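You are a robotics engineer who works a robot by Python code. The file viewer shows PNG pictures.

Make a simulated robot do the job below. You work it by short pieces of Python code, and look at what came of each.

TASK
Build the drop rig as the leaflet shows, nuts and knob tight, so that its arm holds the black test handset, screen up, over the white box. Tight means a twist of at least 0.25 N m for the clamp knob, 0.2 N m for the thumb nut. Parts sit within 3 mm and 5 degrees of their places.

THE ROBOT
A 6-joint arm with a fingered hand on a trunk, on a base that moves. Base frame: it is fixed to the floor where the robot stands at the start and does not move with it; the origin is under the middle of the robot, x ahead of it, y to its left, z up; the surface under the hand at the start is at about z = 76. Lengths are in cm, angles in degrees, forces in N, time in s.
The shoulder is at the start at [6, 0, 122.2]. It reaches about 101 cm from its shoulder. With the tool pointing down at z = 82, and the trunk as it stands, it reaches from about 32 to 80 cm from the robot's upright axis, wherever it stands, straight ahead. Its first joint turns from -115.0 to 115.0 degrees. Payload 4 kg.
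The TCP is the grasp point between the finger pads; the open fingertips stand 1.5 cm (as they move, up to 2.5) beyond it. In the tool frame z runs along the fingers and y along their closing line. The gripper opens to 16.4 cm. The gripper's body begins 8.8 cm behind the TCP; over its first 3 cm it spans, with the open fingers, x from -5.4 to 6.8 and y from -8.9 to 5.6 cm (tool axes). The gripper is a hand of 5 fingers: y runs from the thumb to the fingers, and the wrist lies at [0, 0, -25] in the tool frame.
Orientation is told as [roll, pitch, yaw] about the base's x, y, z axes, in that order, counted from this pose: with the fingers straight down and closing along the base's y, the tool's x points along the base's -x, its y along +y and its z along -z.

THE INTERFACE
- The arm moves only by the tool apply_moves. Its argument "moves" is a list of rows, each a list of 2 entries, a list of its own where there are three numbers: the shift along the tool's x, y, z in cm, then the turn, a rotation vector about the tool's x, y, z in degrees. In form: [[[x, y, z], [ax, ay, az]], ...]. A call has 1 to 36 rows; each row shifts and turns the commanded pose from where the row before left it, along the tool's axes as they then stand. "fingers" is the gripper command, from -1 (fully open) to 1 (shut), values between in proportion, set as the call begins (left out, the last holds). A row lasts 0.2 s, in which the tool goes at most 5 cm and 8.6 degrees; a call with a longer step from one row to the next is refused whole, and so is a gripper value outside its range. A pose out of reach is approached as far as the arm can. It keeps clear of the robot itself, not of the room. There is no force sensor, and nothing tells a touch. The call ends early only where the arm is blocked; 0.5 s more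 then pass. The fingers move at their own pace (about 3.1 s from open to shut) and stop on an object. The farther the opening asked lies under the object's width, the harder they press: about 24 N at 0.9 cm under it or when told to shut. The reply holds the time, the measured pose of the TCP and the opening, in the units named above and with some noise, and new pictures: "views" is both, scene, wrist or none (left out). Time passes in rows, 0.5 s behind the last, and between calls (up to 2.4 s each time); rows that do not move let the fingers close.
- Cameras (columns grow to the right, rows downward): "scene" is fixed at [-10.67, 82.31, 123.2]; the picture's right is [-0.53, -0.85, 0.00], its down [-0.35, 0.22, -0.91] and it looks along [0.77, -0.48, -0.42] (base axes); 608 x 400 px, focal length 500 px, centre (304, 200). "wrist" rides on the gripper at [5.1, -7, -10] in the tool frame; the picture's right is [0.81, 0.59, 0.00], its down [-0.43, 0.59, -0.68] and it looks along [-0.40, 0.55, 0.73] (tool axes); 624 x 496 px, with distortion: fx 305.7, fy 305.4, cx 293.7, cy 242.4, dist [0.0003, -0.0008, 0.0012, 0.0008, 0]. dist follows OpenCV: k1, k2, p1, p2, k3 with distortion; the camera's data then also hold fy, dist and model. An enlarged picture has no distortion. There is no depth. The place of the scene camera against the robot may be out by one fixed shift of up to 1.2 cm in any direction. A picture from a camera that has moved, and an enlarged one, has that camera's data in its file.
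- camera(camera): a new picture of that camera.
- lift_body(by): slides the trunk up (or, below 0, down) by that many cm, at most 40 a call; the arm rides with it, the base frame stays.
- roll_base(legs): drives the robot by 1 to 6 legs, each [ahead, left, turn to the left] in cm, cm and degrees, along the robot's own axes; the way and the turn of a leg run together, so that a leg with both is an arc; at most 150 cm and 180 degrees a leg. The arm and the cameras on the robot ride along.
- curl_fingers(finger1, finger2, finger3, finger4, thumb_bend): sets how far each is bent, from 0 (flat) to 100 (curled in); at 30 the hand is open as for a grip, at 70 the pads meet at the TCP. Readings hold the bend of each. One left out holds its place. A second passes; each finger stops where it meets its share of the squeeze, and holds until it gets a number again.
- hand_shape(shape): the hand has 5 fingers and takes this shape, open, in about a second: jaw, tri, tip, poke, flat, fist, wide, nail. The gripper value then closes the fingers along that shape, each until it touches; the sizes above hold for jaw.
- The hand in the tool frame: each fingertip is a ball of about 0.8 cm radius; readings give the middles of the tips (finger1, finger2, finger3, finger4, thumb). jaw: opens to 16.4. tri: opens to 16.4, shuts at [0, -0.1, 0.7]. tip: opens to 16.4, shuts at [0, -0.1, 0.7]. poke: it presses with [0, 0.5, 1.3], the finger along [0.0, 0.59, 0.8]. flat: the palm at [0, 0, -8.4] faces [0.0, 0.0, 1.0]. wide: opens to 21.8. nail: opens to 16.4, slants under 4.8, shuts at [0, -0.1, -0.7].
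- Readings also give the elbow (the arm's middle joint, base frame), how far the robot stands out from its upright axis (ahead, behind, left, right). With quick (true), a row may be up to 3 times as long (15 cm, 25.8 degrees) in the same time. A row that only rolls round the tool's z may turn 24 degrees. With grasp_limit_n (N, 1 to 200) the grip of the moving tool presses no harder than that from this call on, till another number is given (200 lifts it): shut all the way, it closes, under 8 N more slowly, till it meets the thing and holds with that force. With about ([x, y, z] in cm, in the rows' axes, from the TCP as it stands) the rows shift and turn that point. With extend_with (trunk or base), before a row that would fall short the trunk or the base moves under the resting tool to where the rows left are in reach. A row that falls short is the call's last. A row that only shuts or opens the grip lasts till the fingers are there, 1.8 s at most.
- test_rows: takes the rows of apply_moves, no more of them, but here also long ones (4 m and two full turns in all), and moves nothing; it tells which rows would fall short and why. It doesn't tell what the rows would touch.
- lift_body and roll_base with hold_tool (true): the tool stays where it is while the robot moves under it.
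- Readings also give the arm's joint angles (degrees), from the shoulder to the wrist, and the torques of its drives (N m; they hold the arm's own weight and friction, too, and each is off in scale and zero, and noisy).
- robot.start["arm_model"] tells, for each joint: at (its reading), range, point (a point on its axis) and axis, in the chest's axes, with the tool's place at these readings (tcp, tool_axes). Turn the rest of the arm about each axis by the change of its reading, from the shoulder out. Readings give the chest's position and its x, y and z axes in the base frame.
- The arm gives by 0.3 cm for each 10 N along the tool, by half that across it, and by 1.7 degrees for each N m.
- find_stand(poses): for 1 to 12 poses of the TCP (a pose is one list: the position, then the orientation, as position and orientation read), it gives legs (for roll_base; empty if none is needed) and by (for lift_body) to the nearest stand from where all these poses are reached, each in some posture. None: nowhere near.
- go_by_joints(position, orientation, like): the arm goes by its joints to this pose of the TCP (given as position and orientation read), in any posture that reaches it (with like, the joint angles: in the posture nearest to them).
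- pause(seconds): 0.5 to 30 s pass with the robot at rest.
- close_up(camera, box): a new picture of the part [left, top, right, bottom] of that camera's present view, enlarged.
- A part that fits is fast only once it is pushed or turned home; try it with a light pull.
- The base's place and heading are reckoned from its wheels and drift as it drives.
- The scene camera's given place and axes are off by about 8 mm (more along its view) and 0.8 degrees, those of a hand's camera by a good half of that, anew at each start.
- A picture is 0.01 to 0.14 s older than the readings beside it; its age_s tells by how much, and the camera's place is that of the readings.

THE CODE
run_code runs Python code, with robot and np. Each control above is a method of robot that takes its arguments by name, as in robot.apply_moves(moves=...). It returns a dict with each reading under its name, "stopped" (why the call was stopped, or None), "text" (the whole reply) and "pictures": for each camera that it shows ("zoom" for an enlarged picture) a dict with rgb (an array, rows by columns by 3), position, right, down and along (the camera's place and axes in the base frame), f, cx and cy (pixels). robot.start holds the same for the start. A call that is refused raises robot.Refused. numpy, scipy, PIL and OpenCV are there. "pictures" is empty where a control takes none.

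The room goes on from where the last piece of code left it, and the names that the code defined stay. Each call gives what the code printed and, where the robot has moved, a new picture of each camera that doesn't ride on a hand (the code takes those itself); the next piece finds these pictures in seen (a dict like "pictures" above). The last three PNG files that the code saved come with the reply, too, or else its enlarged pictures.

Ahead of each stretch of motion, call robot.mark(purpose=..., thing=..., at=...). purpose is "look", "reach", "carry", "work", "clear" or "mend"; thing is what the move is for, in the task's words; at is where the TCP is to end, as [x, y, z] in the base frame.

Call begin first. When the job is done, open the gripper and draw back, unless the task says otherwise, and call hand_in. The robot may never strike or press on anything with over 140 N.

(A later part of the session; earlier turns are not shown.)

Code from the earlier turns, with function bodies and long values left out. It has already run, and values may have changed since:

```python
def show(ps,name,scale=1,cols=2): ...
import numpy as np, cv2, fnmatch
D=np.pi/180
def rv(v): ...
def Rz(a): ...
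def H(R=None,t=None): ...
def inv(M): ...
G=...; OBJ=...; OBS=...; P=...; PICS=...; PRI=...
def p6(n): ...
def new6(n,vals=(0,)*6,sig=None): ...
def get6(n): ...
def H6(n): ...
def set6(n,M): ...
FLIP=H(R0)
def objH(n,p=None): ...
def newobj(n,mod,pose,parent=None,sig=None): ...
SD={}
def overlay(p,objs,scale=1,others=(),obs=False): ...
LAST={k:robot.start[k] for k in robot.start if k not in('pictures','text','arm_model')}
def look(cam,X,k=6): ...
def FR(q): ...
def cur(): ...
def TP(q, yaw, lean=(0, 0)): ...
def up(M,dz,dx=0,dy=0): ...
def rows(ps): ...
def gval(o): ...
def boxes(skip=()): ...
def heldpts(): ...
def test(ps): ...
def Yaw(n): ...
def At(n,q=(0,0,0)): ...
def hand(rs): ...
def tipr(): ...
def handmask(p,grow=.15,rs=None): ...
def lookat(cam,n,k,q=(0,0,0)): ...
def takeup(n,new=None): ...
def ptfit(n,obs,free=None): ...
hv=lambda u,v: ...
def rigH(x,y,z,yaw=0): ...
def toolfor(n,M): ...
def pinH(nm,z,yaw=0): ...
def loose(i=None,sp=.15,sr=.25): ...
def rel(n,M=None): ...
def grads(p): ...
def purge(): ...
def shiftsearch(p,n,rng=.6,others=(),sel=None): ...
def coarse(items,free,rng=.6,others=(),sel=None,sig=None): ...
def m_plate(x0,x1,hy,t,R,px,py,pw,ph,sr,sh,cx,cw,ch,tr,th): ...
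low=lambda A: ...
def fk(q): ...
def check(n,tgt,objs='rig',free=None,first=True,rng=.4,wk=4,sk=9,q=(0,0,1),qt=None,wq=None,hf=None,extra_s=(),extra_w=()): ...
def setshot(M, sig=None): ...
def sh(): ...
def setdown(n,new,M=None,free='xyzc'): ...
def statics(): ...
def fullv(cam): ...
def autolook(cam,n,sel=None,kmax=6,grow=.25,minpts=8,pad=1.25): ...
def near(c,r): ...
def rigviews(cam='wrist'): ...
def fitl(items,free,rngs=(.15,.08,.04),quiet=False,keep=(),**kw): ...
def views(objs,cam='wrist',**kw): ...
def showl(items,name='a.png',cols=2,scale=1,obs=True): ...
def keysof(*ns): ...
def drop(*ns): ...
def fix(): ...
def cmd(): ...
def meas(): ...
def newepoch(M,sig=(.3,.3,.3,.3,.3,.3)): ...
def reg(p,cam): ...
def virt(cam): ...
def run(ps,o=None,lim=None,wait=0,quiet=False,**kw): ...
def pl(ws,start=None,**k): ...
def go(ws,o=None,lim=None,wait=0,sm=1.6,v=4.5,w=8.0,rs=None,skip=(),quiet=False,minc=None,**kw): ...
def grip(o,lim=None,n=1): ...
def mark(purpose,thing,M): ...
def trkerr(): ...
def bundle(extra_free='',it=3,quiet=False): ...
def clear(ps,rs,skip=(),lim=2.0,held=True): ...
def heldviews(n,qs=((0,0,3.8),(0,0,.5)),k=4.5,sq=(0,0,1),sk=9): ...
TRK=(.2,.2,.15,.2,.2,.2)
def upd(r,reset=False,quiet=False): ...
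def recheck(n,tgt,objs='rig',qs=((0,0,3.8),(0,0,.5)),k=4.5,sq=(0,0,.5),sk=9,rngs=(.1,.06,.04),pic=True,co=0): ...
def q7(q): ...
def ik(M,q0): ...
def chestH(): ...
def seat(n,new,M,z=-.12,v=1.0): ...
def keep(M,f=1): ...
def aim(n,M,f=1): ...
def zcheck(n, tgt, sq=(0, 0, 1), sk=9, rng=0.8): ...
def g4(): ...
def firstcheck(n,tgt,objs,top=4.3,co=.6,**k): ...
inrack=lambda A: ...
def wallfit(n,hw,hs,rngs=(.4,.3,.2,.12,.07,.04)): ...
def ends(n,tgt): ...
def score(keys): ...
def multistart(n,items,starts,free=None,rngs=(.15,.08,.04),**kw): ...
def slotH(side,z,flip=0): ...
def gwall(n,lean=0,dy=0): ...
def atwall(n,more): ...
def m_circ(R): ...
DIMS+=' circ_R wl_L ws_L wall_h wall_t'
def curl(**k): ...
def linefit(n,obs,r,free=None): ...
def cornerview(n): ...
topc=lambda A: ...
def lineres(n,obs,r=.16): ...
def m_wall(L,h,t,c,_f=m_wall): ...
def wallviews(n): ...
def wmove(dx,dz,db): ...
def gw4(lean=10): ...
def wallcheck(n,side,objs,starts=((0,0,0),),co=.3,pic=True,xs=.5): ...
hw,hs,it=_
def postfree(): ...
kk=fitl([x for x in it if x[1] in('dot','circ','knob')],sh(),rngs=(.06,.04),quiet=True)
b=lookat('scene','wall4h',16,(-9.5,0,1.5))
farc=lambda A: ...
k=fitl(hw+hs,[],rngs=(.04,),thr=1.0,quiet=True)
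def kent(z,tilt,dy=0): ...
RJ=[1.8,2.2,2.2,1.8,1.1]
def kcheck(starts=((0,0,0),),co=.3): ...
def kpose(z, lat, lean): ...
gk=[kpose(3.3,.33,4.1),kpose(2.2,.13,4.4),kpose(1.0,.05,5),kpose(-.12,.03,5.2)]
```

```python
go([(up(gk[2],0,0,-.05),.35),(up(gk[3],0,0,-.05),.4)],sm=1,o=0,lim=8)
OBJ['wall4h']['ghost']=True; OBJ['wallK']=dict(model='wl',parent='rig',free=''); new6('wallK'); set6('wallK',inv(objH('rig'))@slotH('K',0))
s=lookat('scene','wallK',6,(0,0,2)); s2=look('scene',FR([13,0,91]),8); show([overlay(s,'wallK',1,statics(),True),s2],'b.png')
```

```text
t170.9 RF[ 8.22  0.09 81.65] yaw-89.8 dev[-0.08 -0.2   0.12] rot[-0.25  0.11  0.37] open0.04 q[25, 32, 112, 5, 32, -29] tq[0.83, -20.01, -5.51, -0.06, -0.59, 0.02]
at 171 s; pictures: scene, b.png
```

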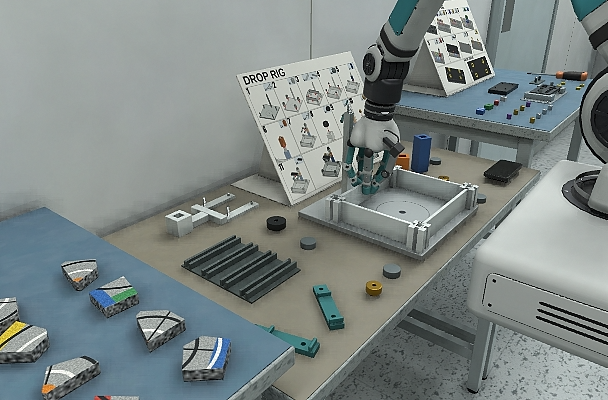

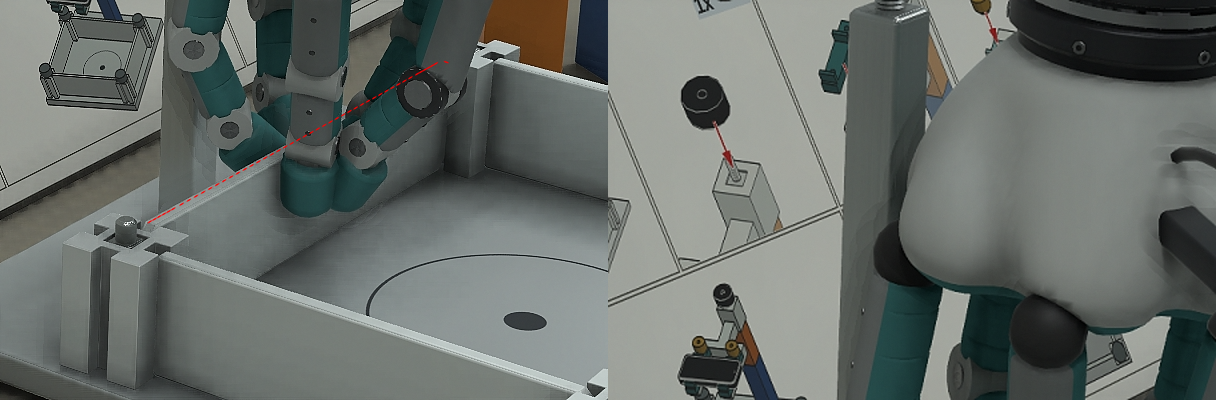

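```python
import io, contextlib
def cmin(ps,rs,skip=()):
    with contextlib.redirect_stdout(io.StringIO()): c=clear(ps,rs,skip,lim=4,held=False)
    return min(c.items(),key=lambda x:x[1][0]) if c else ('-',(4,))
for n in ('cap1','cap2','cap3','cap4'):
    print(n,At(n).round(2),[(psi,)+(lambda c:(c[0],c[1][0]))(cmin([TP([*At(n)[:2],P['table.z']+1.6],psi)],3.3,('table',n))) for psi in range(-108,19,9)])
mark('clear','second long wall',up(cmd(),7,-1)); grip(5.0,n=1); print(LAST['bend'])
clear(pl([(up(cmd(),2.5,-.2),2),up(cmd(),6,-2)]),3.3)
```

```text
cap1 [ 8.17 20.46 75.92] [(-108, 'rack', 1.76), (-99, 'rack', 1.81), (-90, 'postA', 1.63), (-81, 'postA', 1.23), (-72, 'postA', 1.11), (-63, 'postA', 1.14), (-54, 'postA', 1.31), (-45, 'knob', 1.48), (-36, 'rack', 1.76), (-27, 'rack', 1.81), (-18, 'postA', 1.63), (-9, 'postA', 1.23), (0, 'postA', 1.11), (9, 'postA', 1.14), (18, 'postA', 1.31)]
cap2 [-8.52 19.05 75.92] [(-108, 'nut1', 0.03), (-99, 'nut1', -0.0), (-90, 'postB', -0.07), (-81, 'postB', -0.32), (-72, 'postB', -0.43), (-63, 'postB', -0.39), (-54, 'postB', 0.13), (-45, 'nut1', 0.16), (-36, 'nut1', 0.03), (-27, 'nut1', -0.0), (-18, 'postB', -0.07), (-9, 'postB', -0.32), (0, 'postB', -0.43), (9, 'postB', -0.39), (18, 'postB', 0.13)]
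cap3 [ -8.91 -18.47  75.92] [(-108, 'postC', -0.88), (-99, 'postC', -0.78), (-90, 'postC', -0.49), (-81, 'postC', 0.3), (-72, 'rig', 1.04), (-63, 'postC', 0.39), (-54, 'postC', -0.49), (-45, 'postC', -0.85), (-36, 'postC', -0.88), (-27, 'postC', -0.78), (-18, 'postC', -0.49), (-9, 'postC', 0.3), (0, 'rig', 1.04), (9, 'postC', 0.39), (18, 'postC', -0.49)]
cap4 [  8.92 -34.13  75.92] [(-108, 'blue', -1.09), (-99, 'blue', -0.56), (-90, 'blue', 0.08), (-81, 'blue', 0.86), (-72, 'blue', 0.77), (-63, 'blue', -0.15), (-54, 'blue', -1.06), (-45, 'blue', -1.5), (-36, 'blue', -1.09), (-27, 'blue', -0.56), (-18, 'blue', 0.08), (-9, 'blue', 0.86), (0, 'blue', 0.77), (9, 'blue', -0.15), (18, 'blue', -1.06)]
t172.2 RF[ 8.22  0.09 81.65] yaw-89.8 dev[-0.03 -0.2   0.07] rot[-0.25 -0.09  0.27] open5.09 q[25, 32, 112, 5, 32, -29] tq[0.56, -19.8, -5.3, -0.12, -0.13, -0.07] 
[58.0, 58.0, 58.0, 58.0, 58.0]
rows 4 clear {'rig': (0.49, 0.0, 39), 'wallK': (0.35, 0.0, 27)}
at 172 s; pictures: scene
```

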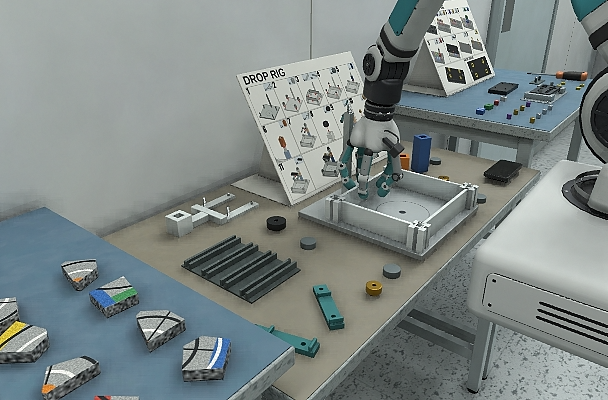

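```python
def gcap(n,psi,h=1.6): return TP([*At(n)[:2],P['table.z']+h],psi)
g=gcap('cap1',-36)
c0=cmd(); mark('reach','cap',g)
go([(up(c0,2.6,-.2),2),up(c0,6,-2.5),TP([4.5,12,88],-60),up(g,8),(up(g,3.5),1.5)],o=4.6,rs=3.2,minc=.2)
it=views('cap1 postA knob'); print([n for p,n in it])
coarse(it[:1],sh()+':xyz',.6); fitl([x for x in it if x[1]!='postA'],sh()); trkerr()
iw=views('wallK wallF wallL wallR','scene'); fitl(iw,'wallK:z wallF:z wallL:z wallR:z',rngs=(.12,.06,.04)); drop('wallK','wallF','wallL','wallR')
for n in ('wallK','wallF','wallL','wallR'): P[n+'.z']=0
s=look('scene',FR([0,0,79]),3.6); show([overlay(it[0][0],'cap1'),s],'a.png')
```

```text
rows 14 clear {'rig': (0.49, 0.0, 39), 'wallK': (0.32, 0.0, 27)}
t175.9 RF[ 8.17 20.46 81.02] yaw-36.0 dev[ 0.19 -0.31 -0.04] rot[-0.44  0.07  0.19] open4.58 q[0, 31, 116, -1, 34, -53] tq[0.86, -18.77, -5.29, -0.11, 0.12, -0.11] 
['cap1', 'postA', 'knob']
shift wrist cap1 [ 0.23 -0.07] q1.9; 
w398/cap1 38/79 0.05mm; w400/knob 51/78 0.06mm; 
s81.x=0.117(0.015) s81.y=-0.103(0.017) s81.z=-0.060(0.037) s81.a=-0.009(0.177) s81.b=-0.056(0.129) s81.c=0.128(0.069)
true-cmd [ 0.076 -0.136 -0.06 ] [-0.03 -0.05  0.13] true-read [-0.11  0.18 -0.02] [ 0.41 -0.12 -0.06]
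s401/wallK 74/81 0.27mm; s402/wallF 49/49 0.09mm; s403/wallL 47/51 0.05mm; s404/wallR 50/50 0.05mm; 
wallK.z=0.128(0.007) wallF.z=-0.062(0.008) wallL.z=0.011(0.006) wallR.z=-0.005(0.006)
at 176 s; pictures: scene, a.png
```

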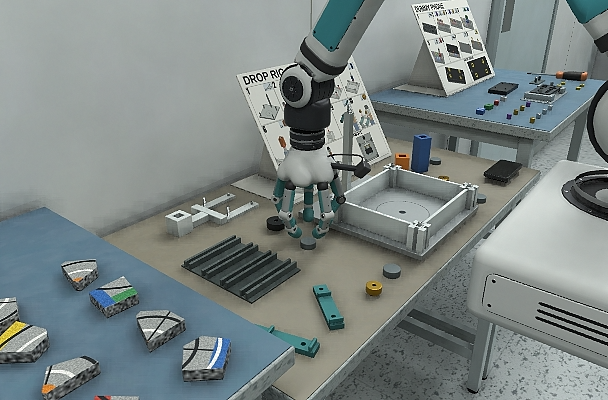

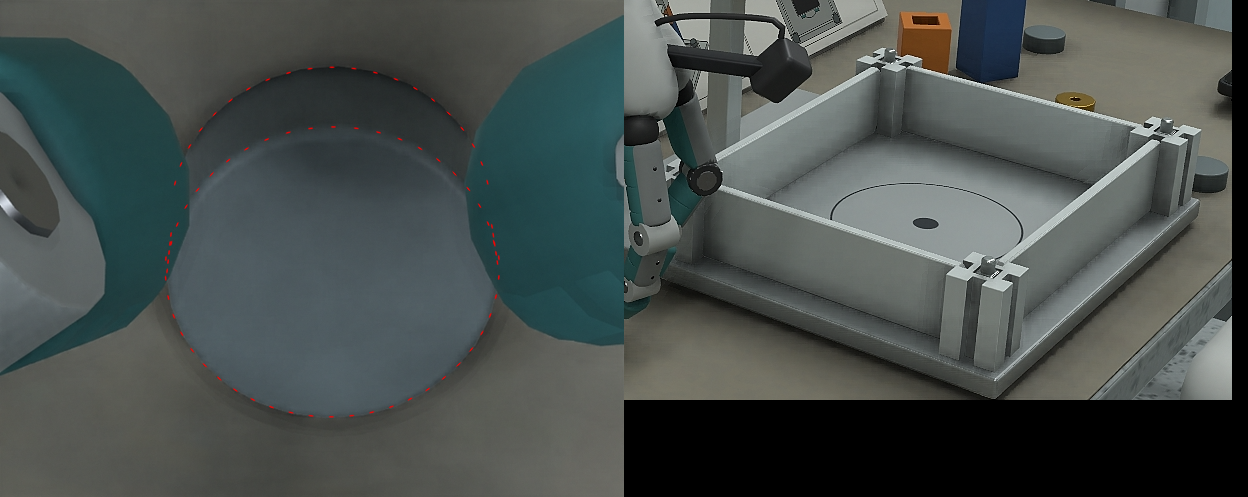

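```python
g=keep(gcap('cap1',-36),.7)
go([(up(g,.6),1.4),(g,.5)],sm=1); grip(0,lim=12,n=1); print(LAST['bend'],LAST['fingertips'])
takeup('cap1'); print(get6('cap1h'))
a=lookat('wrist','cap1h',4,(0,0,.8)); s=lookat('scene','cap1h',13,(0,0,1)); show([overlay(a,'cap1h'),overlay(s,'cap1h')],'a.png')
```

```text
t177.2 RF[ 8.12 20.55 77.58] yaw-36.1 dev[ 0.11 -0.35  0.02] rot[-0.46  0.04  0.28] open4.59 q[0, 35, 115, -1, 30, -53] tq[0.21, -18.79, -3.67, -0.03, 0.04, -0.06] 
t177.9 RF[ 8.12 20.55 77.58] yaw-36.1 dev[ 0.1  -0.33  0.02] rot[-0.46  0.04  0.28] open3.36 q[0, 35, 115, -1, 30, -53] tq[0.49, -18.74, -3.89, -0.21, 0.09, -0.01] 
[62.0, 61.0, 62.0, 62.0, 62.0] [[2.38, -0.82, 0.57], [1.46, 2.1, 0.62], [-1.36, 2.04, 0.61], [-2.43, -0.83, 0.68], [0.06, -2.44, 0.72]]
[-0.041  0.018 -1.601 -0.002  0.016 16.473]
at 178 s; pictures: scene, a.png
```

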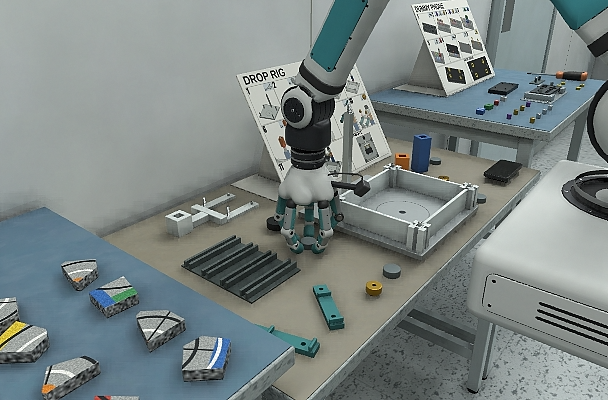

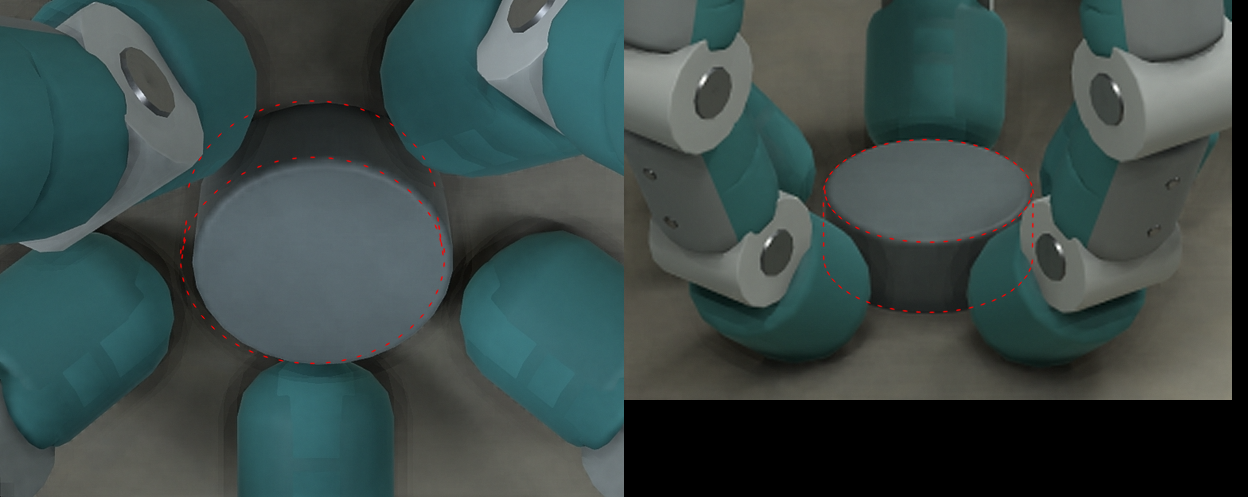

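```python
go([(up(cmd(),.15),.1)],o=0,lim=14,sm=1,wait=3); print(LAST['bend'],LAST['fingertips'])
P['cap1h.z']-=.15
a=lookat('wrist','cap1h',4,(0,0,.8)); s=lookat('scene','cap1h',13,(0,0,1)); show([overlay(a,'cap1h'),overlay(s,'cap1h')],'a.png')
```

```text
t179.3 RF[ 8.12 20.55 77.73] yaw-36.1 dev[ 0.09 -0.39 -0.03] rot[-0.46  0.04  0.28] open2.51 q[0, 35, 115, -1, 30, -53] tq[0.6, -19.79, -4.78, -0.16, -0.01, -0.06] 
[64.0, 63.0, 64.0, 66.0, 64.0] [[1.9, -0.59, 0.64], [1.38, 1.85, 0.61], [-1.26, 1.58, 0.61], [-1.68, -0.57, 0.59], [0.03, -1.8, 0.53]]
at 179 s; pictures: scene, a.png
```

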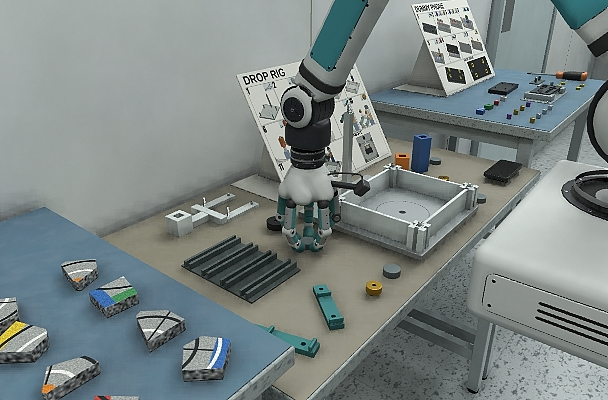

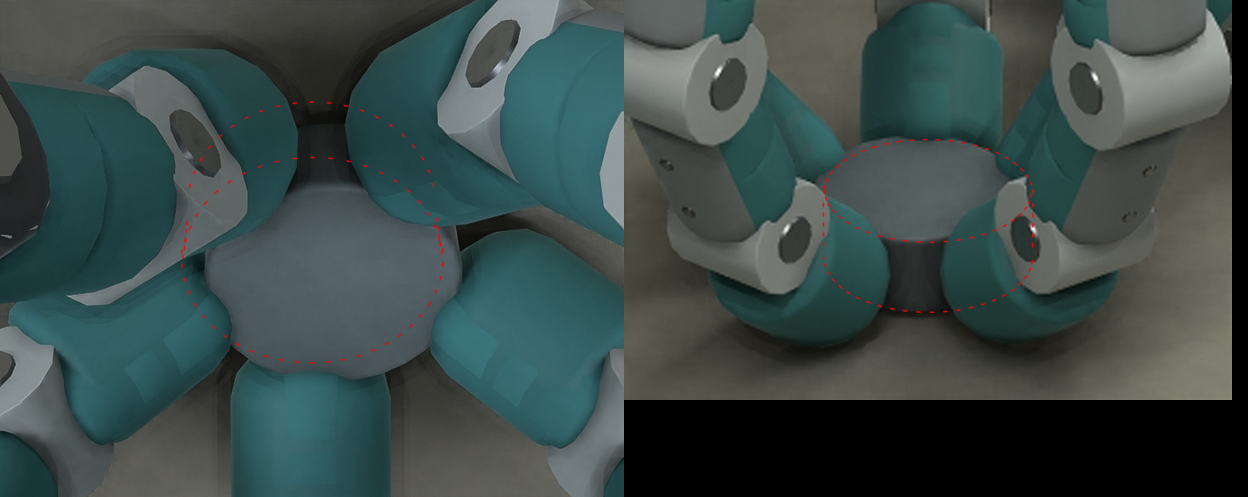

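```python
P['cap1h.x']=0;P['cap1h.y']=.3
def capT(nm,z): return pinH(nm,P['post_h']+z)
def toolcap(n,M):
    # round part: keep the hand's present turn about the vertical
    X=objH(n,virt('scene')); c=np.degrees(np.arctan2(X[1,0],X[0,0]))-np.degrees(np.arctan2(M[1,0],M[0,0])); return M@H(Rz(c))
g=toolfor('cap1h',toolcap('cap1h',capT('A',1.5)))
mark('carry','cap',g)
go([(up(cmd(),1.5),.8),(up(cmd(),8.8),3),(up(g,.8),2.5),(g,.5)],rs=2.2,minc=-.3,skip=('table',))
a=lookat('wrist','cap1h',3.2,(0,0,.3)); s=lookat('scene','cap1h',12,(0,0,-.3)); show([overlay(a,'cap1h postA rig'),overlay(s,'cap1h postA rig')],'a.png'); print(LAST['bend'])
```

```text
rows 12 clear {'rig': (1.47, 12.0, 20), 'postA': (1.63, 12.0, 20), 'wallL': (1.69, 12.0, 6), 'wallK': (1.79, 12.0, 27), 'held:rig': (1.07, 12.0, 32), 'held:postA': (1.57, 12.0, 17), 'held:wallL': (1.67, 12.0, 25), 'held:wallK': (1.67, 12.0, 29)}
t182.2 RF[ 8.75 10.68 85.22] yaw-36.0 dev[ 0.03 -0.4  -0.21] rot[-0.04  0.29  0.25] open2.47 q[12, 27, 113, 0, 40, -65] tq[0.64, -19.03, -5.61, -0.2, -0.06, 0.0] 
[64.0, 63.0, 64.0, 65.0, 64.0]
at 182 s; pictures: scene, a.png
```

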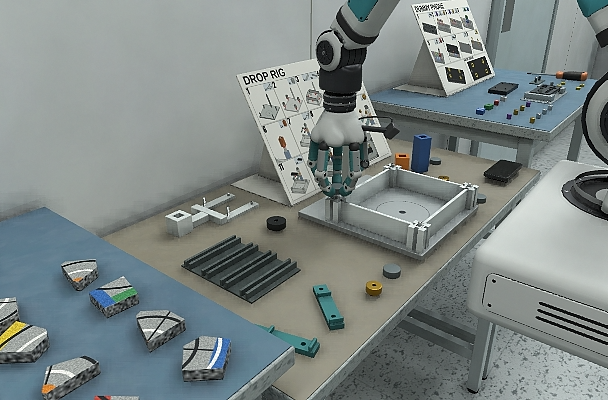

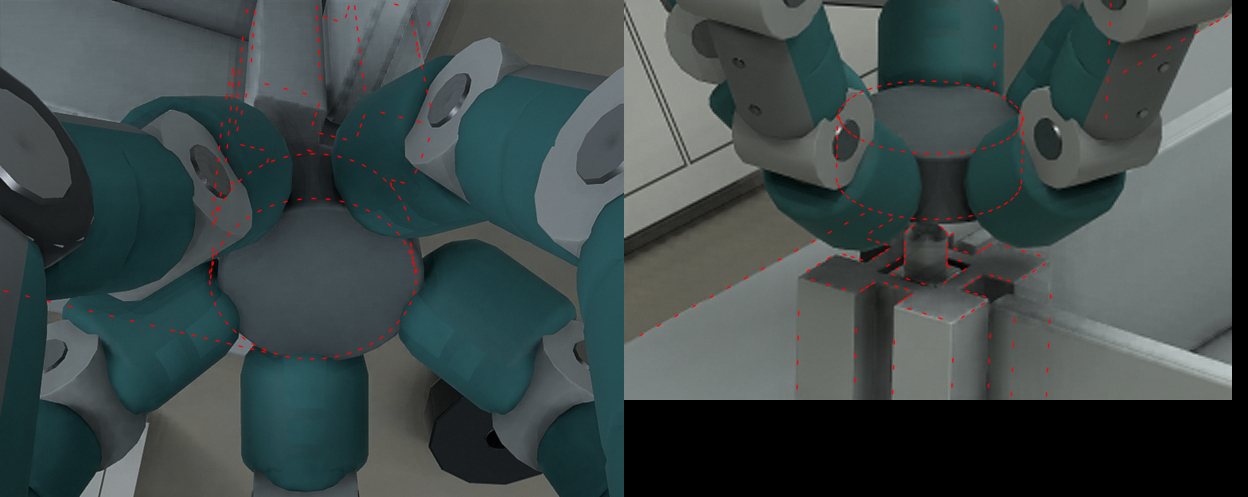

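```python
def tealmask(p,d=3):
    b=cv2.GaussianBlur(p['rgb'].astype(np.float32),(0,0),1.2)+4
    p['teal']=cv2.dilate(((b[...,1]>1.4*b[...,0])&(b[...,1]>0.8*b[...,2])).astype(np.uint8),np.ones((2*d+1,2*d+1),np.uint8))>0
def roundviews(n,zc=.7,kw=5.5,ks=15,grow=-.3):
    a=lookat('wrist',n,kw,(0,0,zc)); s=lookat('scene',n,ks,(0,0,zc))
    for p in (a,s): p['mask']=handmask(p,grow); tealmask(p)
    return [(a,n)],[(s,n)]
def capcheck(n,nm,objs,co=.5,first=False):
    drop(n); hw,hs=roundviews(n); it=views(objs); print([n_ for p,n_ in it])
    coarse([x for x in it if not x[1].startswith('wall')],sh()+':xyz',co,others=statics()); fitl(it,sh(),quiet=True)
    v=get6(n); new6(n,v,sig=(.3,.3,.2,2,2,0))
    if first: coarse(hw+hs,n+':xyz',.5)
    fitl(hw+hs,n+':xyzab',rngs=(.12,.07),thr=.7,quiet=True)
    fitl(hw+hs+it,n+':xyzab '+sh(),rngs=(.06,.04,.03),thr=.7); trkerr(); print('rel',rel(n,capT(nm,0)))
    showl((hw+hs+it)[:3],cols=3,scale=.7); drop(n); purge(); return hw,hs,it
_=capcheck('cap1h','A','postA knob rig wallL wallK',first=True)
```

```text
['postA', 'knob', 'rig', 'wallL', 'wallK']
shift wrist postA [0.11 0.28] q2.7; shift wrist knob [0.06 0.24] q3.4; shift wrist rig [0.1 0.2] q3.0; 
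shift wrist cap1h [0.1  0.05] q1.9; shift scene cap1h [-0.06 -0.1 ] q1.6; 
w412/cap1h 16/80 0.06mm; s413/cap1h 8/82 0.05mm; w414/postA 18/59 0.21mm; w415/knob 22/78 0.05mm; w416/rig 59/76 0.06mm; w417/wallL 41/43 0.08mm; w418/wallK 49/68 0.27mm; 
cap1h.x=-0.135(0.013) cap1h.y=0.298(0.025) cap1h.z=-1.598(0.026) cap1h.a=-1.422(0.582) cap1h.b=1.093(0.558) s85.x=-0.034(0.009) s85.y=-0.180(0.005) s85.z=-0.221(0.013) s85.a=-0.136(0.033) s85.b=-0.233(0.064) s85.c=0.018(0.023)
true-cmd [-0.092 -0.159 -0.221] [-0.2  -0.17  0.02] true-read [-0.13  0.24 -0.01] [-0.17 -0.47 -0.24]
rel [ -0.198  -0.087   1.431  -0.722   1.531 -19.475]
at 182 s; pictures: a.png
```

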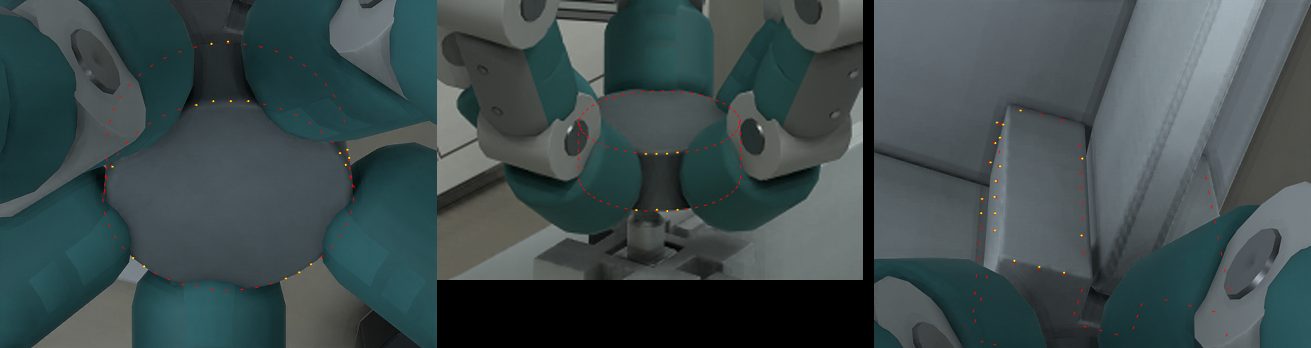

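```python
for k_ in [k for k in OBS if PICS[k[0]]['shot']==G['shot'] and k[1] in('postA','wallL','wallK')]: OBS.pop(k_)
def aimc(n,nm,z,f=1,d=(0,0),level=.5):
    X=objH(n,virt('scene')); T=capT(nm,z)@H(None,[d[0],d[1],0]); ax=np.cross(X[:3,2],[0,0,1.])/D*level
    return keep(H(rv(ax)@X[:3,:3],T[:3,3])@inv(FLIP@H6(n)),f)
go([(aimc('cap1h','A',1.1,.6),.2),(aimc('cap1h','A',.8,.6),.15)],sm=1)
_=capcheck('cap1h','A','knob rig wallL circ cap2',co=.3)
```

```text
t183.4 RF[ 8.89 10.69 84.58] yaw-36.0 dev[-0.01 -0.34 -0.06] rot[ 0.08 -0.02  0.35] open2.47 q[12, 27, 114, 1, 38, -66] tq[0.71, -19.33, -5.55, -0.15, -0.15, -0.12] 
['knob', 'rig', 'wallL', 'circ']
shift wrist knob [-0.1  -0.13] q3.1; shift wrist rig [ 0.05 -0.05] q3.2; shift wrist circ [0.08 0.09] q4.8; 
w419/cap1h 18/80 0.05mm; s420/cap1h 6/82 0.08mm; w421/knob 12/78 0.12mm; w422/rig 56/73 0.05mm; w423/wallL 39/41 0.09mm; w424/circ 22/22 0.05mm; 
cap1h.x=-0.111(0.015) cap1h.y=0.319(0.028) cap1h.z=-1.632(0.032) cap1h.a=-1.992(0.603) cap1h.b=-0.641(0.620) s86.x=-0.049(0.011) s86.y=-0.188(0.004) s86.z=0.083(0.014) s86.a=0.135(0.035) s86.b=0.227(0.081) s86.c=0.057(0.024)
true-cmd [-0.108 -0.161  0.083] [0.2  0.17 0.06] true-read [-0.1   0.18  0.15] [ 0.12  0.19 -0.3 ]
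rel [ -0.029  -0.052   1.073  -1.515  -0.031 -19.441]
at 183 s; pictures: scene, a.png
```

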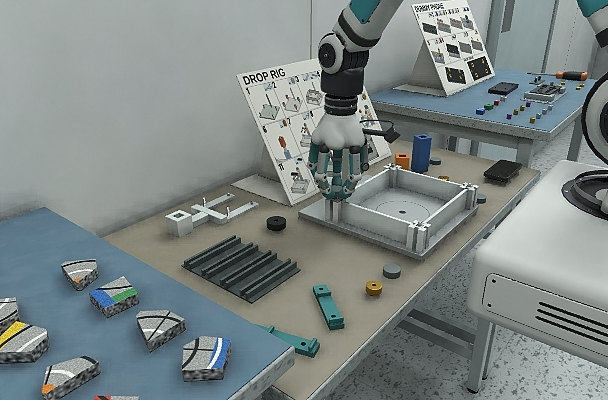

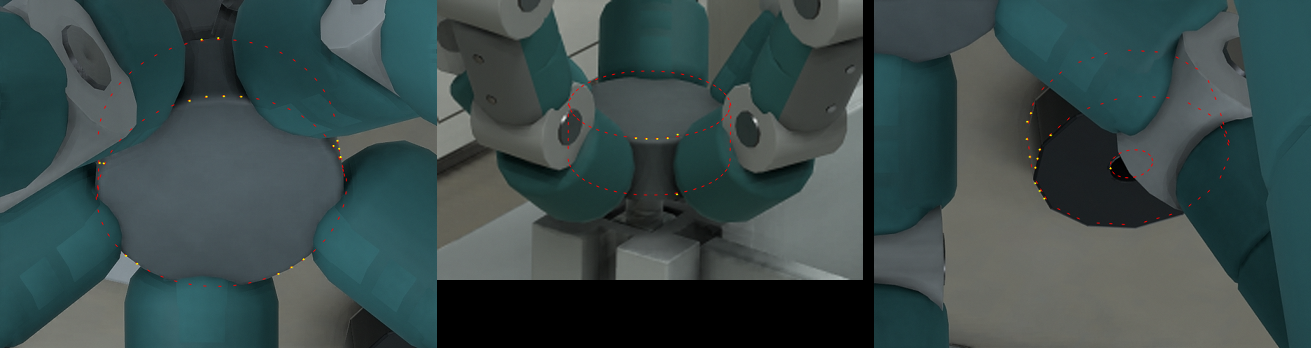

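```python
for k_ in [k for k in OBS if PICS[k[0]]['shot']==G['shot']]: OBS.pop(k_)
mark('work','cap',up(cmd(),-1.2))
go([(up(cmd(),-.15,.04,.05),.15),(up(cmd(),-1.2,.04,.05),.2)],sm=1)
newobj('capA','cap',[P['plate_px'],P['plate_py'],P['post_h'],0,0,0],'rig'); OBJ['capA'].update(free='',ghost=True)
a=lookat('wrist','cap1h',5.5,(0,0,.7)); s=lookat('scene','capA',15,(0,0,.5)); show([overlay(a,'cap1h'),overlay(s,'capA postA')],'a.png'); print(LAST['bend'])
```

```text
t185.3 RF[ 8.93 10.74 83.38] yaw-36.0 dev[ 0.02 -0.34  0.35] rot[0.14 0.06 0.35] open2.47 q[12, 29, 113, 1, 37, -66] tq[-0.12, -15.1, -4.75, -0.01, -1.59, 0.03] 
[64.0, 63.0, 64.0, 65.0, 64.0]
at 185 s; pictures: scene, a.png
```

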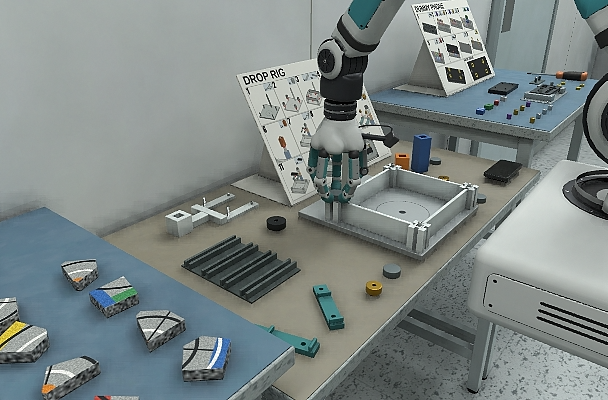

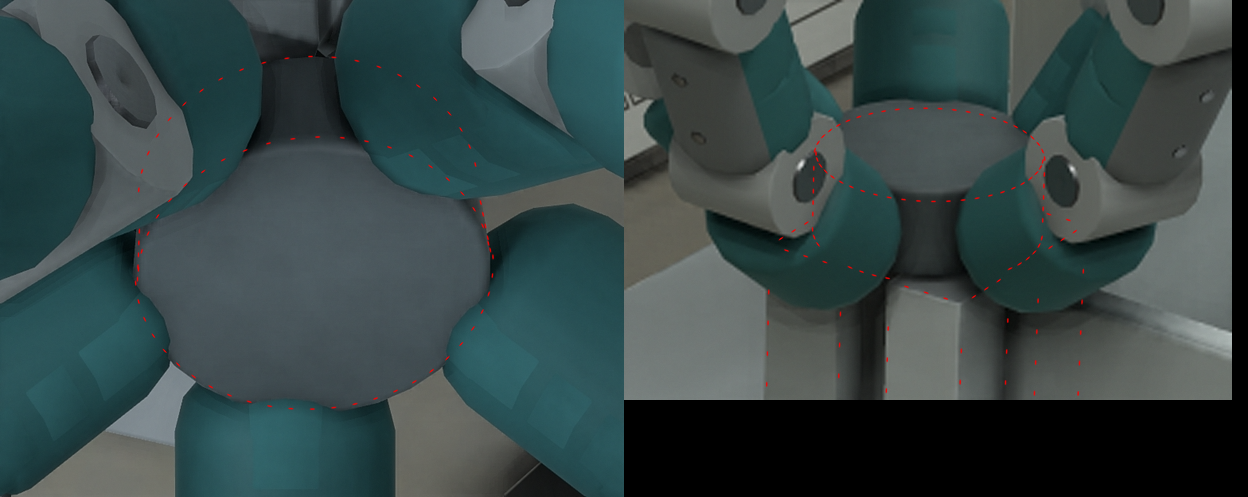

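```python
def capz(n,ks=18):
    s=lookat('scene',n,ks,(0,0,.6)); s['mask']=handmask(s,-.3); tealmask(s); z0=P[n+'.z']; P[n+'.z']=P['post_h']+.08
    fitl([(s,n)],n+':z',rngs=(.2,.1,.05),thr=.7,quiet=True); z=P[n+'.z']-P['post_h']; print(n,'gap %.3f(%.3f)'%(z,SD[n+'.z'])); im=overlay(s,n,1,statics(),True); drop(n); P[n+'.z']=P['post_h']; return z,im
z0,im0=capz('capA')
go([(up(cmd(),-.5),.2)],sm=1)
z1,im1=capz('capA'); show([im0,im1],'a.png')
```

```text
capA gap 0.116(0.010)
t186.5 RF[ 8.93 10.74 82.88] yaw-36.0 dev[-0.02 -0.28  0.79] rot[-0.16  0.15  0.35] open2.48 q[12, 29, 113, 0, 37, -66] tq[-0.13, -11.65, -3.64, -0.03, -1.58, 0.03] 
capA gap 0.003(0.015)
at 187 s; pictures: scene, a.png
```

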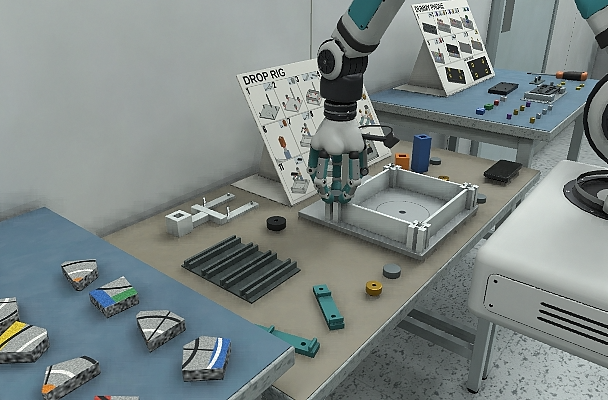

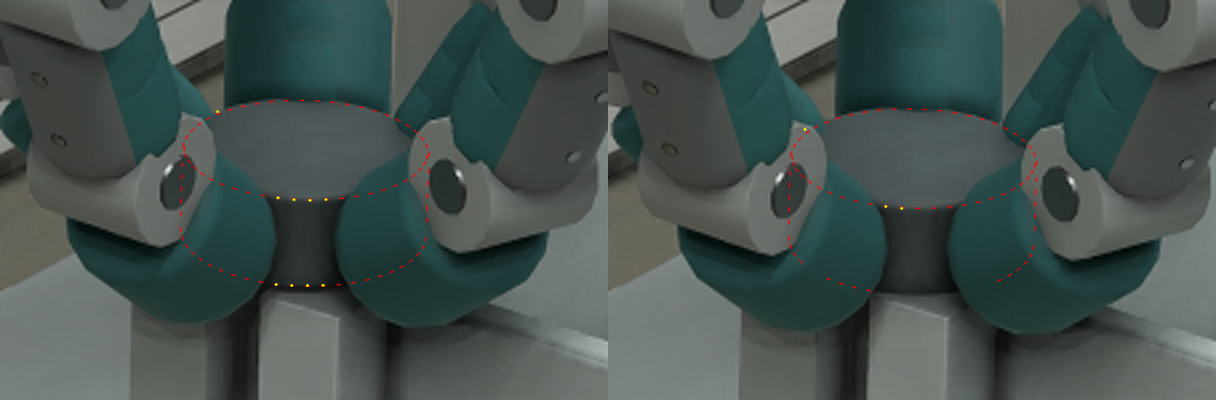

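```python
go([(up(cmd(),1.12),.35)],sm=1)
z1,im1=capz('capA'); show([im1],'a.png')
```

```text
t187.8 RF[ 8.93 10.74 84.  ] yaw-36.0 dev[ 0.06 -0.37 -0.37] rot[0.1  0.34 0.25] open2.45 q[12, 29, 114, 1, 37, -66] tq[0.98, -22.86, -8.86, -0.07, -1.43, -0.11] 
capA gap -0.001(0.011)
at 188 s; pictures: scene, a.png
```

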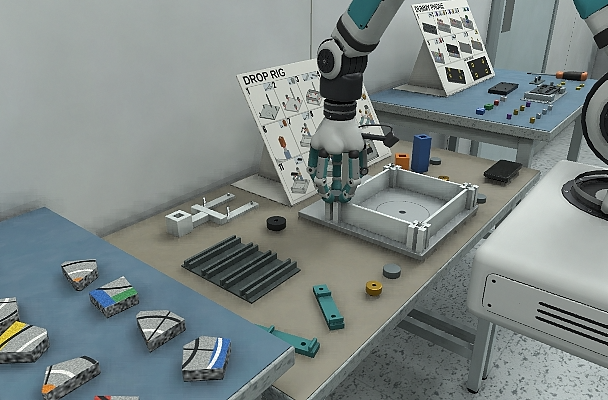

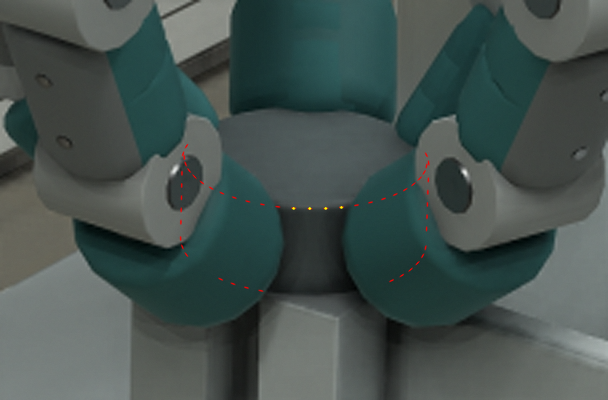

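```python
import inspect
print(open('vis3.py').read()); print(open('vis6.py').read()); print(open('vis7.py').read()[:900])
print({k:round(v,3) for k,v in P.items() if '_' in k and '.' not in k}); print(DIMS); print('S',get6('S').round(2),'W',get6('W').round(2), PRI.get('W.x'),PRI.get('W.a'),TRK)
```

```text
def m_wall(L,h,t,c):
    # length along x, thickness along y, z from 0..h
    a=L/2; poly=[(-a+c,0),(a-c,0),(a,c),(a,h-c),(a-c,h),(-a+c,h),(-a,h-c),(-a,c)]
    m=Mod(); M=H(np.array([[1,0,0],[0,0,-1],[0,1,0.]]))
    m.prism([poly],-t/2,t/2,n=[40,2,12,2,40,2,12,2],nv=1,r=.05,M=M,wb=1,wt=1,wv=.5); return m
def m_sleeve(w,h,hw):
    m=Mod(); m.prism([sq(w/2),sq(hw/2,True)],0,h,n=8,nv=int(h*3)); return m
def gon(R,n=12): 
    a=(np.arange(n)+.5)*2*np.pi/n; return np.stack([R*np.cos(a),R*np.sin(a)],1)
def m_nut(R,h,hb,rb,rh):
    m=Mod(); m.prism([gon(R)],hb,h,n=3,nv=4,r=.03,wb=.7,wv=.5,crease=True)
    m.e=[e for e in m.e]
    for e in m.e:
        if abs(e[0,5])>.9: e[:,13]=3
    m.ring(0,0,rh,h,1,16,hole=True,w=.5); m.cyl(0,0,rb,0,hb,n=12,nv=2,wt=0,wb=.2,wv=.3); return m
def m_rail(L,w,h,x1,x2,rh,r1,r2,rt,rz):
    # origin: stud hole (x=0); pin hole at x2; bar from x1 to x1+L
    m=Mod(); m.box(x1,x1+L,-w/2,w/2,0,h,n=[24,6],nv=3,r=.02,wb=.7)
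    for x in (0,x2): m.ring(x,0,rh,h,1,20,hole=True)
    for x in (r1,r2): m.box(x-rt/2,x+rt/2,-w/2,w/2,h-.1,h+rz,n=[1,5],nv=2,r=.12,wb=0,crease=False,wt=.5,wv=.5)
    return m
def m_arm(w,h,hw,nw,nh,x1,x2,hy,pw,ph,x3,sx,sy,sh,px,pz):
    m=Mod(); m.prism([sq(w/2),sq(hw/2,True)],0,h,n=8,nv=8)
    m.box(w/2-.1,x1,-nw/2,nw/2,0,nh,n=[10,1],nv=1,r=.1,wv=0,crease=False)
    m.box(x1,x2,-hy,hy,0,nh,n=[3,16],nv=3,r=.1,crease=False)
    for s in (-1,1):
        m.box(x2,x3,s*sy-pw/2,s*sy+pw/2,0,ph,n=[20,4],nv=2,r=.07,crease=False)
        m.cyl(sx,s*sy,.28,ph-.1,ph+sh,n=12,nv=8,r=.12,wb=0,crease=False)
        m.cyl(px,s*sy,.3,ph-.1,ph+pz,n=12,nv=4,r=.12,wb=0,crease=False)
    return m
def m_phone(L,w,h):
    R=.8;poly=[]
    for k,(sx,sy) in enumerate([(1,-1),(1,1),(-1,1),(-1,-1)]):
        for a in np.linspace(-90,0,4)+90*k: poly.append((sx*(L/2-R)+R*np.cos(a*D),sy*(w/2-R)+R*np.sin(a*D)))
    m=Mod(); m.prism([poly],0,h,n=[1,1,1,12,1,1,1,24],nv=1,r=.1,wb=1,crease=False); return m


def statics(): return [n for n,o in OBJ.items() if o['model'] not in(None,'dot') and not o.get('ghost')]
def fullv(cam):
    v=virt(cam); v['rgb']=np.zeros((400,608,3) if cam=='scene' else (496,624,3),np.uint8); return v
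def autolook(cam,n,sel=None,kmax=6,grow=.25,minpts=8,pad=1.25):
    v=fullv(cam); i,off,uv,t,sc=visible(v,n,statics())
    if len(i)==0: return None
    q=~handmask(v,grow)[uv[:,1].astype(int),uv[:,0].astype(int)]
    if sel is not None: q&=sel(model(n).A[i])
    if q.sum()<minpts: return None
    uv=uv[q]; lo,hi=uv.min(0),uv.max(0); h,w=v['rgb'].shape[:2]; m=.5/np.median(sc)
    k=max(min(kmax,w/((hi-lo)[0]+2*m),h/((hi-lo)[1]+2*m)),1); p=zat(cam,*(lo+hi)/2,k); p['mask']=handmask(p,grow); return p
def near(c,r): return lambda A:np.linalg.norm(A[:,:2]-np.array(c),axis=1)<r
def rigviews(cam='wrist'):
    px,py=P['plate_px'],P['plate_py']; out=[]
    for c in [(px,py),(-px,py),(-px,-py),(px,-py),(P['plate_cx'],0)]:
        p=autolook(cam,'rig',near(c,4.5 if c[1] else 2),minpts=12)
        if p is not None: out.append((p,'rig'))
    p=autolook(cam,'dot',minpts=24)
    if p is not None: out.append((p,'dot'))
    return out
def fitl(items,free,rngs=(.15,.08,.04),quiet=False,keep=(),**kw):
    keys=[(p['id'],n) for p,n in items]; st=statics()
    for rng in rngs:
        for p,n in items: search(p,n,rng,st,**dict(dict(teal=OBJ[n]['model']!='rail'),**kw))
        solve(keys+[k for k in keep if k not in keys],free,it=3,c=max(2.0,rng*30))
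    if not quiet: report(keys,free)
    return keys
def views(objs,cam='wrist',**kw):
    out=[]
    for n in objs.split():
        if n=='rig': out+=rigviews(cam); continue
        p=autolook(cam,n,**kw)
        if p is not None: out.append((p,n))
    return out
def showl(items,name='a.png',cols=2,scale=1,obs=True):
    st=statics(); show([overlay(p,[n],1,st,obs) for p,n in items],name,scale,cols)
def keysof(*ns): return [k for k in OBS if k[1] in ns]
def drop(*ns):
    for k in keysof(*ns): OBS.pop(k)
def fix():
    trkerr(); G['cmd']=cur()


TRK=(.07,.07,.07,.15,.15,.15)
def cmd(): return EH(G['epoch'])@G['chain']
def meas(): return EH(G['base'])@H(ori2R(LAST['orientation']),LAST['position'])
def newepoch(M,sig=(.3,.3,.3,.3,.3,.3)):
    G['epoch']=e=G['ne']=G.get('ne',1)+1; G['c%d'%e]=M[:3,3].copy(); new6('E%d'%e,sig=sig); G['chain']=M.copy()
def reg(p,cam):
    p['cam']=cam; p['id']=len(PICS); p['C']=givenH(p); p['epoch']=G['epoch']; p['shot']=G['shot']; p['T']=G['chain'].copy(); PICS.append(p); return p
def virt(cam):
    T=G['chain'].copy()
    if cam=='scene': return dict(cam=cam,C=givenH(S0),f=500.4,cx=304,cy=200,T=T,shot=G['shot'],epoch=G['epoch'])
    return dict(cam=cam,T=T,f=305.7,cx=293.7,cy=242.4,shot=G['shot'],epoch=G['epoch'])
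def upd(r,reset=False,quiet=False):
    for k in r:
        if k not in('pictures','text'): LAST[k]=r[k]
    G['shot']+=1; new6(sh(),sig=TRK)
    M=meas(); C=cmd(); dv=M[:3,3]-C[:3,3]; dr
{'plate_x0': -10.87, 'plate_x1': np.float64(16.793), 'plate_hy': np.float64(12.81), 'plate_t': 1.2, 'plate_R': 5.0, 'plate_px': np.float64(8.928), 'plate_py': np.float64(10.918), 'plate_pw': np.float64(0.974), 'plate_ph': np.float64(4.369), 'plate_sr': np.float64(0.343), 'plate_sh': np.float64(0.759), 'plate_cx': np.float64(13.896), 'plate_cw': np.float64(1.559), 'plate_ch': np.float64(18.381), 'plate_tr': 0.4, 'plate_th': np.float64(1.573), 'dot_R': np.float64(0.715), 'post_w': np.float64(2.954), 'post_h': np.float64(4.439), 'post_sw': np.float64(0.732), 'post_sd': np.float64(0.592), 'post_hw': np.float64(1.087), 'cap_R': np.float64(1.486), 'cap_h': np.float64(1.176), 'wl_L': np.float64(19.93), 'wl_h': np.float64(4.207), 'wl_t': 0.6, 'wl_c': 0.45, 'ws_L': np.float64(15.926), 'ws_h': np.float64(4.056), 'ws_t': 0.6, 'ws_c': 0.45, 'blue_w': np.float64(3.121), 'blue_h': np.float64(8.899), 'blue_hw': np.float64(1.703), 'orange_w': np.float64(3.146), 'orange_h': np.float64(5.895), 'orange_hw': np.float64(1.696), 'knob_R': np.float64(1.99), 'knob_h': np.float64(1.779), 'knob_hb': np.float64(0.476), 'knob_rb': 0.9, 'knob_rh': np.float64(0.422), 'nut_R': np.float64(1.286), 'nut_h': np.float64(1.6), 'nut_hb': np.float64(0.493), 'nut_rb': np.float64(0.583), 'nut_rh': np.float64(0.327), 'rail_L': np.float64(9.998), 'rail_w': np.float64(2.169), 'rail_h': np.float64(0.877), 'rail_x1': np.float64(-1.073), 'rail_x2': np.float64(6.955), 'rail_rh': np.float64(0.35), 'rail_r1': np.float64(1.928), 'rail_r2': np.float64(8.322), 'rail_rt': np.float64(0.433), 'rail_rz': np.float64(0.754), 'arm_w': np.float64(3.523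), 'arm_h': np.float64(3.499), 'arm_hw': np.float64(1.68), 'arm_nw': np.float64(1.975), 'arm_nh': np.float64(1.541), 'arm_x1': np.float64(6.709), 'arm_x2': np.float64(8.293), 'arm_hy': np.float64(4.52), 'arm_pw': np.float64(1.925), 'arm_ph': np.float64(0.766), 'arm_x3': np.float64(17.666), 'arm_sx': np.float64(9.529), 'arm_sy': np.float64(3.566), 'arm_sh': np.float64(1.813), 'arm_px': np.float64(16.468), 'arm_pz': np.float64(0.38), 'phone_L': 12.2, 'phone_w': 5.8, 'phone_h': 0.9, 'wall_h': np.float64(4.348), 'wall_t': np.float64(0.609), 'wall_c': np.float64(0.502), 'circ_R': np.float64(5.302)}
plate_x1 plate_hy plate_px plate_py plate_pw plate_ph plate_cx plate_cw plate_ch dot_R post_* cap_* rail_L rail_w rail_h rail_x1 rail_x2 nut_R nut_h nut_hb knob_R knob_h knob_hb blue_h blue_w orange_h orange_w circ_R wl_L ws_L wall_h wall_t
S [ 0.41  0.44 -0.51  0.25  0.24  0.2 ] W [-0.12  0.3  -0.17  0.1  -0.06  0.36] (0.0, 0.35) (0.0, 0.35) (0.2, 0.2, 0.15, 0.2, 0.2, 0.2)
at 188 s; pictures: none, as the robot has not moved
```

```python
print(LAST['opening'],tipr().round(2),LAST['fingertips'])
print(At('cap2'),At('cap3'),At('cap4'),P['table.z'])
OBJ['cap1h']['ghost']=True; OBJ['capA'].pop('ghost',None)
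for psi in (-36,-40,-44,-48,-52):
    g=gcap('cap2',psi,1.75); print(psi,cmin([up(g,8),g],3.0,skip=('cap2','table')), end=' '); clear([up(g,8),g],3.0,skip=('cap2','table'),lim=1)
g=gcap('cap2',-45,1.75); C=cmd()
ps=pl([up(C,2.2),up(g,8.3),(up(g,4),3)]); clear(ps,3.1); test(ps+[g])
```

```text
2.45 [2.13 2.31 1.95 1.83 1.8 ] [[2.04, -0.62, 0.59], [1.38, 1.85, 0.61], [-1.24, 1.51, 0.65], [-1.72, -0.62, 0.7], [0.03, -1.8, 0.53]]
[-8.522 19.045 75.918] [ -8.914 -18.471  75.918] [  8.924 -34.127  75.918] 75.91776319058802
-36 ('nut1', (0.32, 1.0, 12)) rows 1 clear {'nut1': (0.32, 1.0, 12)}
-40 ('nut1', (0.36, 1.0, 12)) rows 1 clear {'nut1': (0.36, 1.0, 12)}
-44 ('nut1', (0.42, 1.0, 12)) rows 1 clear {'nut1': (0.42, 1.0, 12)}
-48 ('nut1', (0.5, 1.0, 12)) rows 1 clear {'nut1': (0.5, 1.0, 12), 'postB': (0.74, 1.0, 24)}
-52 ('postB', (0.38, 1.0, 24)) rows 1 clear {'nut1': (0.61, 1.0, 12), 'postB': (0.38, 1.0, 24)}
rows 8 clear {'rig': (1.68, 0.0, 13), 'postB': (1.83, 8.0, 26), 'postA': (0.82, 0.0, 34), 'wallL': (0.53, 0.0, 6), 'wallK': (1.11, 0.0, 27), 'capA': (0.26, 0.0, 34)}
every row is in reach
fingertips at the last pose, as now bent (base frame): [[40.3, 33.1, 77.0], [42.0, 35.0, 77.0], [44.2, 33.8, 77.0], [43.7, 31.6, 77.0], [41.6, 31.2, 77.0]]
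at 188 s; pictures: scene
```

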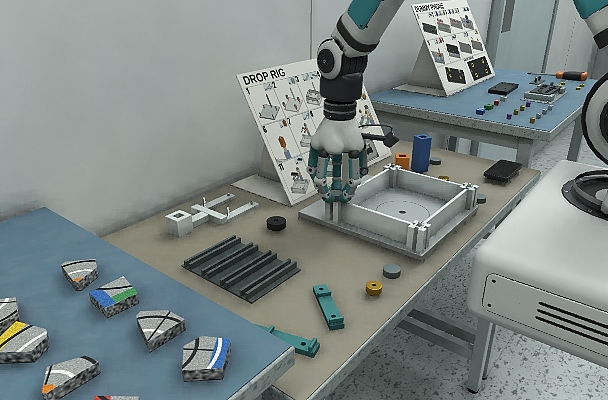

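```python
def letgo(thing,o,ws,n=2,**k):
    ps=pl(ws,**k); mark('clear',thing,ps[-1]); return run([ps[0]]*n+ps,o=o)
C=cmd(); g=gcap('cap2',-45,1.75)
letgo('grey cap',4.3,[(up(C,2.4),2.0)],sm=1)
mark('reach','grey cap',g); go([up(g,9.0,3,-1),up(g,7),(up(g,3.6),2.2)],rs=3.0)
it=views('cap2 nut1 circ dot capA rig'); print([n for p,n in it])
coarse(it,sh()+':xyz',.5,others=statics()); fitl(it,sh()+' cap2:xy nut1:xyc',keep=keysof('cap2','nut1')); trkerr(); print(At('cap2'))
z,im=capz('capA'); showl(it[:5],cols=3,scale=.6); purge()
```

```text
t190.2 RF[ 8.93 10.74 86.4 ] yaw-36.0 dev[ 0.15 -0.26 -0.05] rot[ 0.02 -0.11  0.25] open4.37 q[12, 26, 114, 1, 40, -66] tq[0.56, -18.44, -5.98, -0.16, 0.06, -0.05] 
rows 8 clear {'postB': (1.79, 8.0, 25), 'capA': (1.69, 1.3, 27)}
t192.2 RF[-8.52 19.05 81.27] yaw-45.0 dev[ 0.4  -0.   -0.15] rot[-0.07  0.21  0.49] open4.37 q[2, 14, 145, 0, 21, -46] tq[0.79, -12.29, -3.68, -0.07, -0.03, -0.09] 
['cap2', 'circ', 'rig', 'rig']
shift wrist cap2 [-0.18 -0.32] q1.4; shift wrist circ [-0.44 -0.38] q4.4; shift wrist rig [-0.46 -0.44] q2.5; shift wrist rig [-0.52 -0.52] q0.5; 
w430/cap2 36/79 0.11mm; w431/circ 51/51 0.02mm; w432/rig 16/16 0.07mm; w433/rig 27/27 0.04mm; 
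s91.x=0.243(0.013) s91.y=0.245(0.007) s91.z=0.035(0.015) s91.a=-0.108(0.036) s91.b=0.121(0.032) s91.c=0.259(0.014) cap2.x=42.414(0.004) cap2.y=33.068(0.005) nut1.x=39.676(0.004) nut1.y=39.141(0.004) nut1.c=26.790(1.164)
true-cmd [0.31  0.151 0.034] [-0.06  0.15  0.26] true-read [-0.09  0.15  0.18] [ 0.01 -0.06 -0.23]
[-8.517 19.039 75.918]
capA gap 0.022(0.004)
at 192 s; pictures: scene, a.png
```

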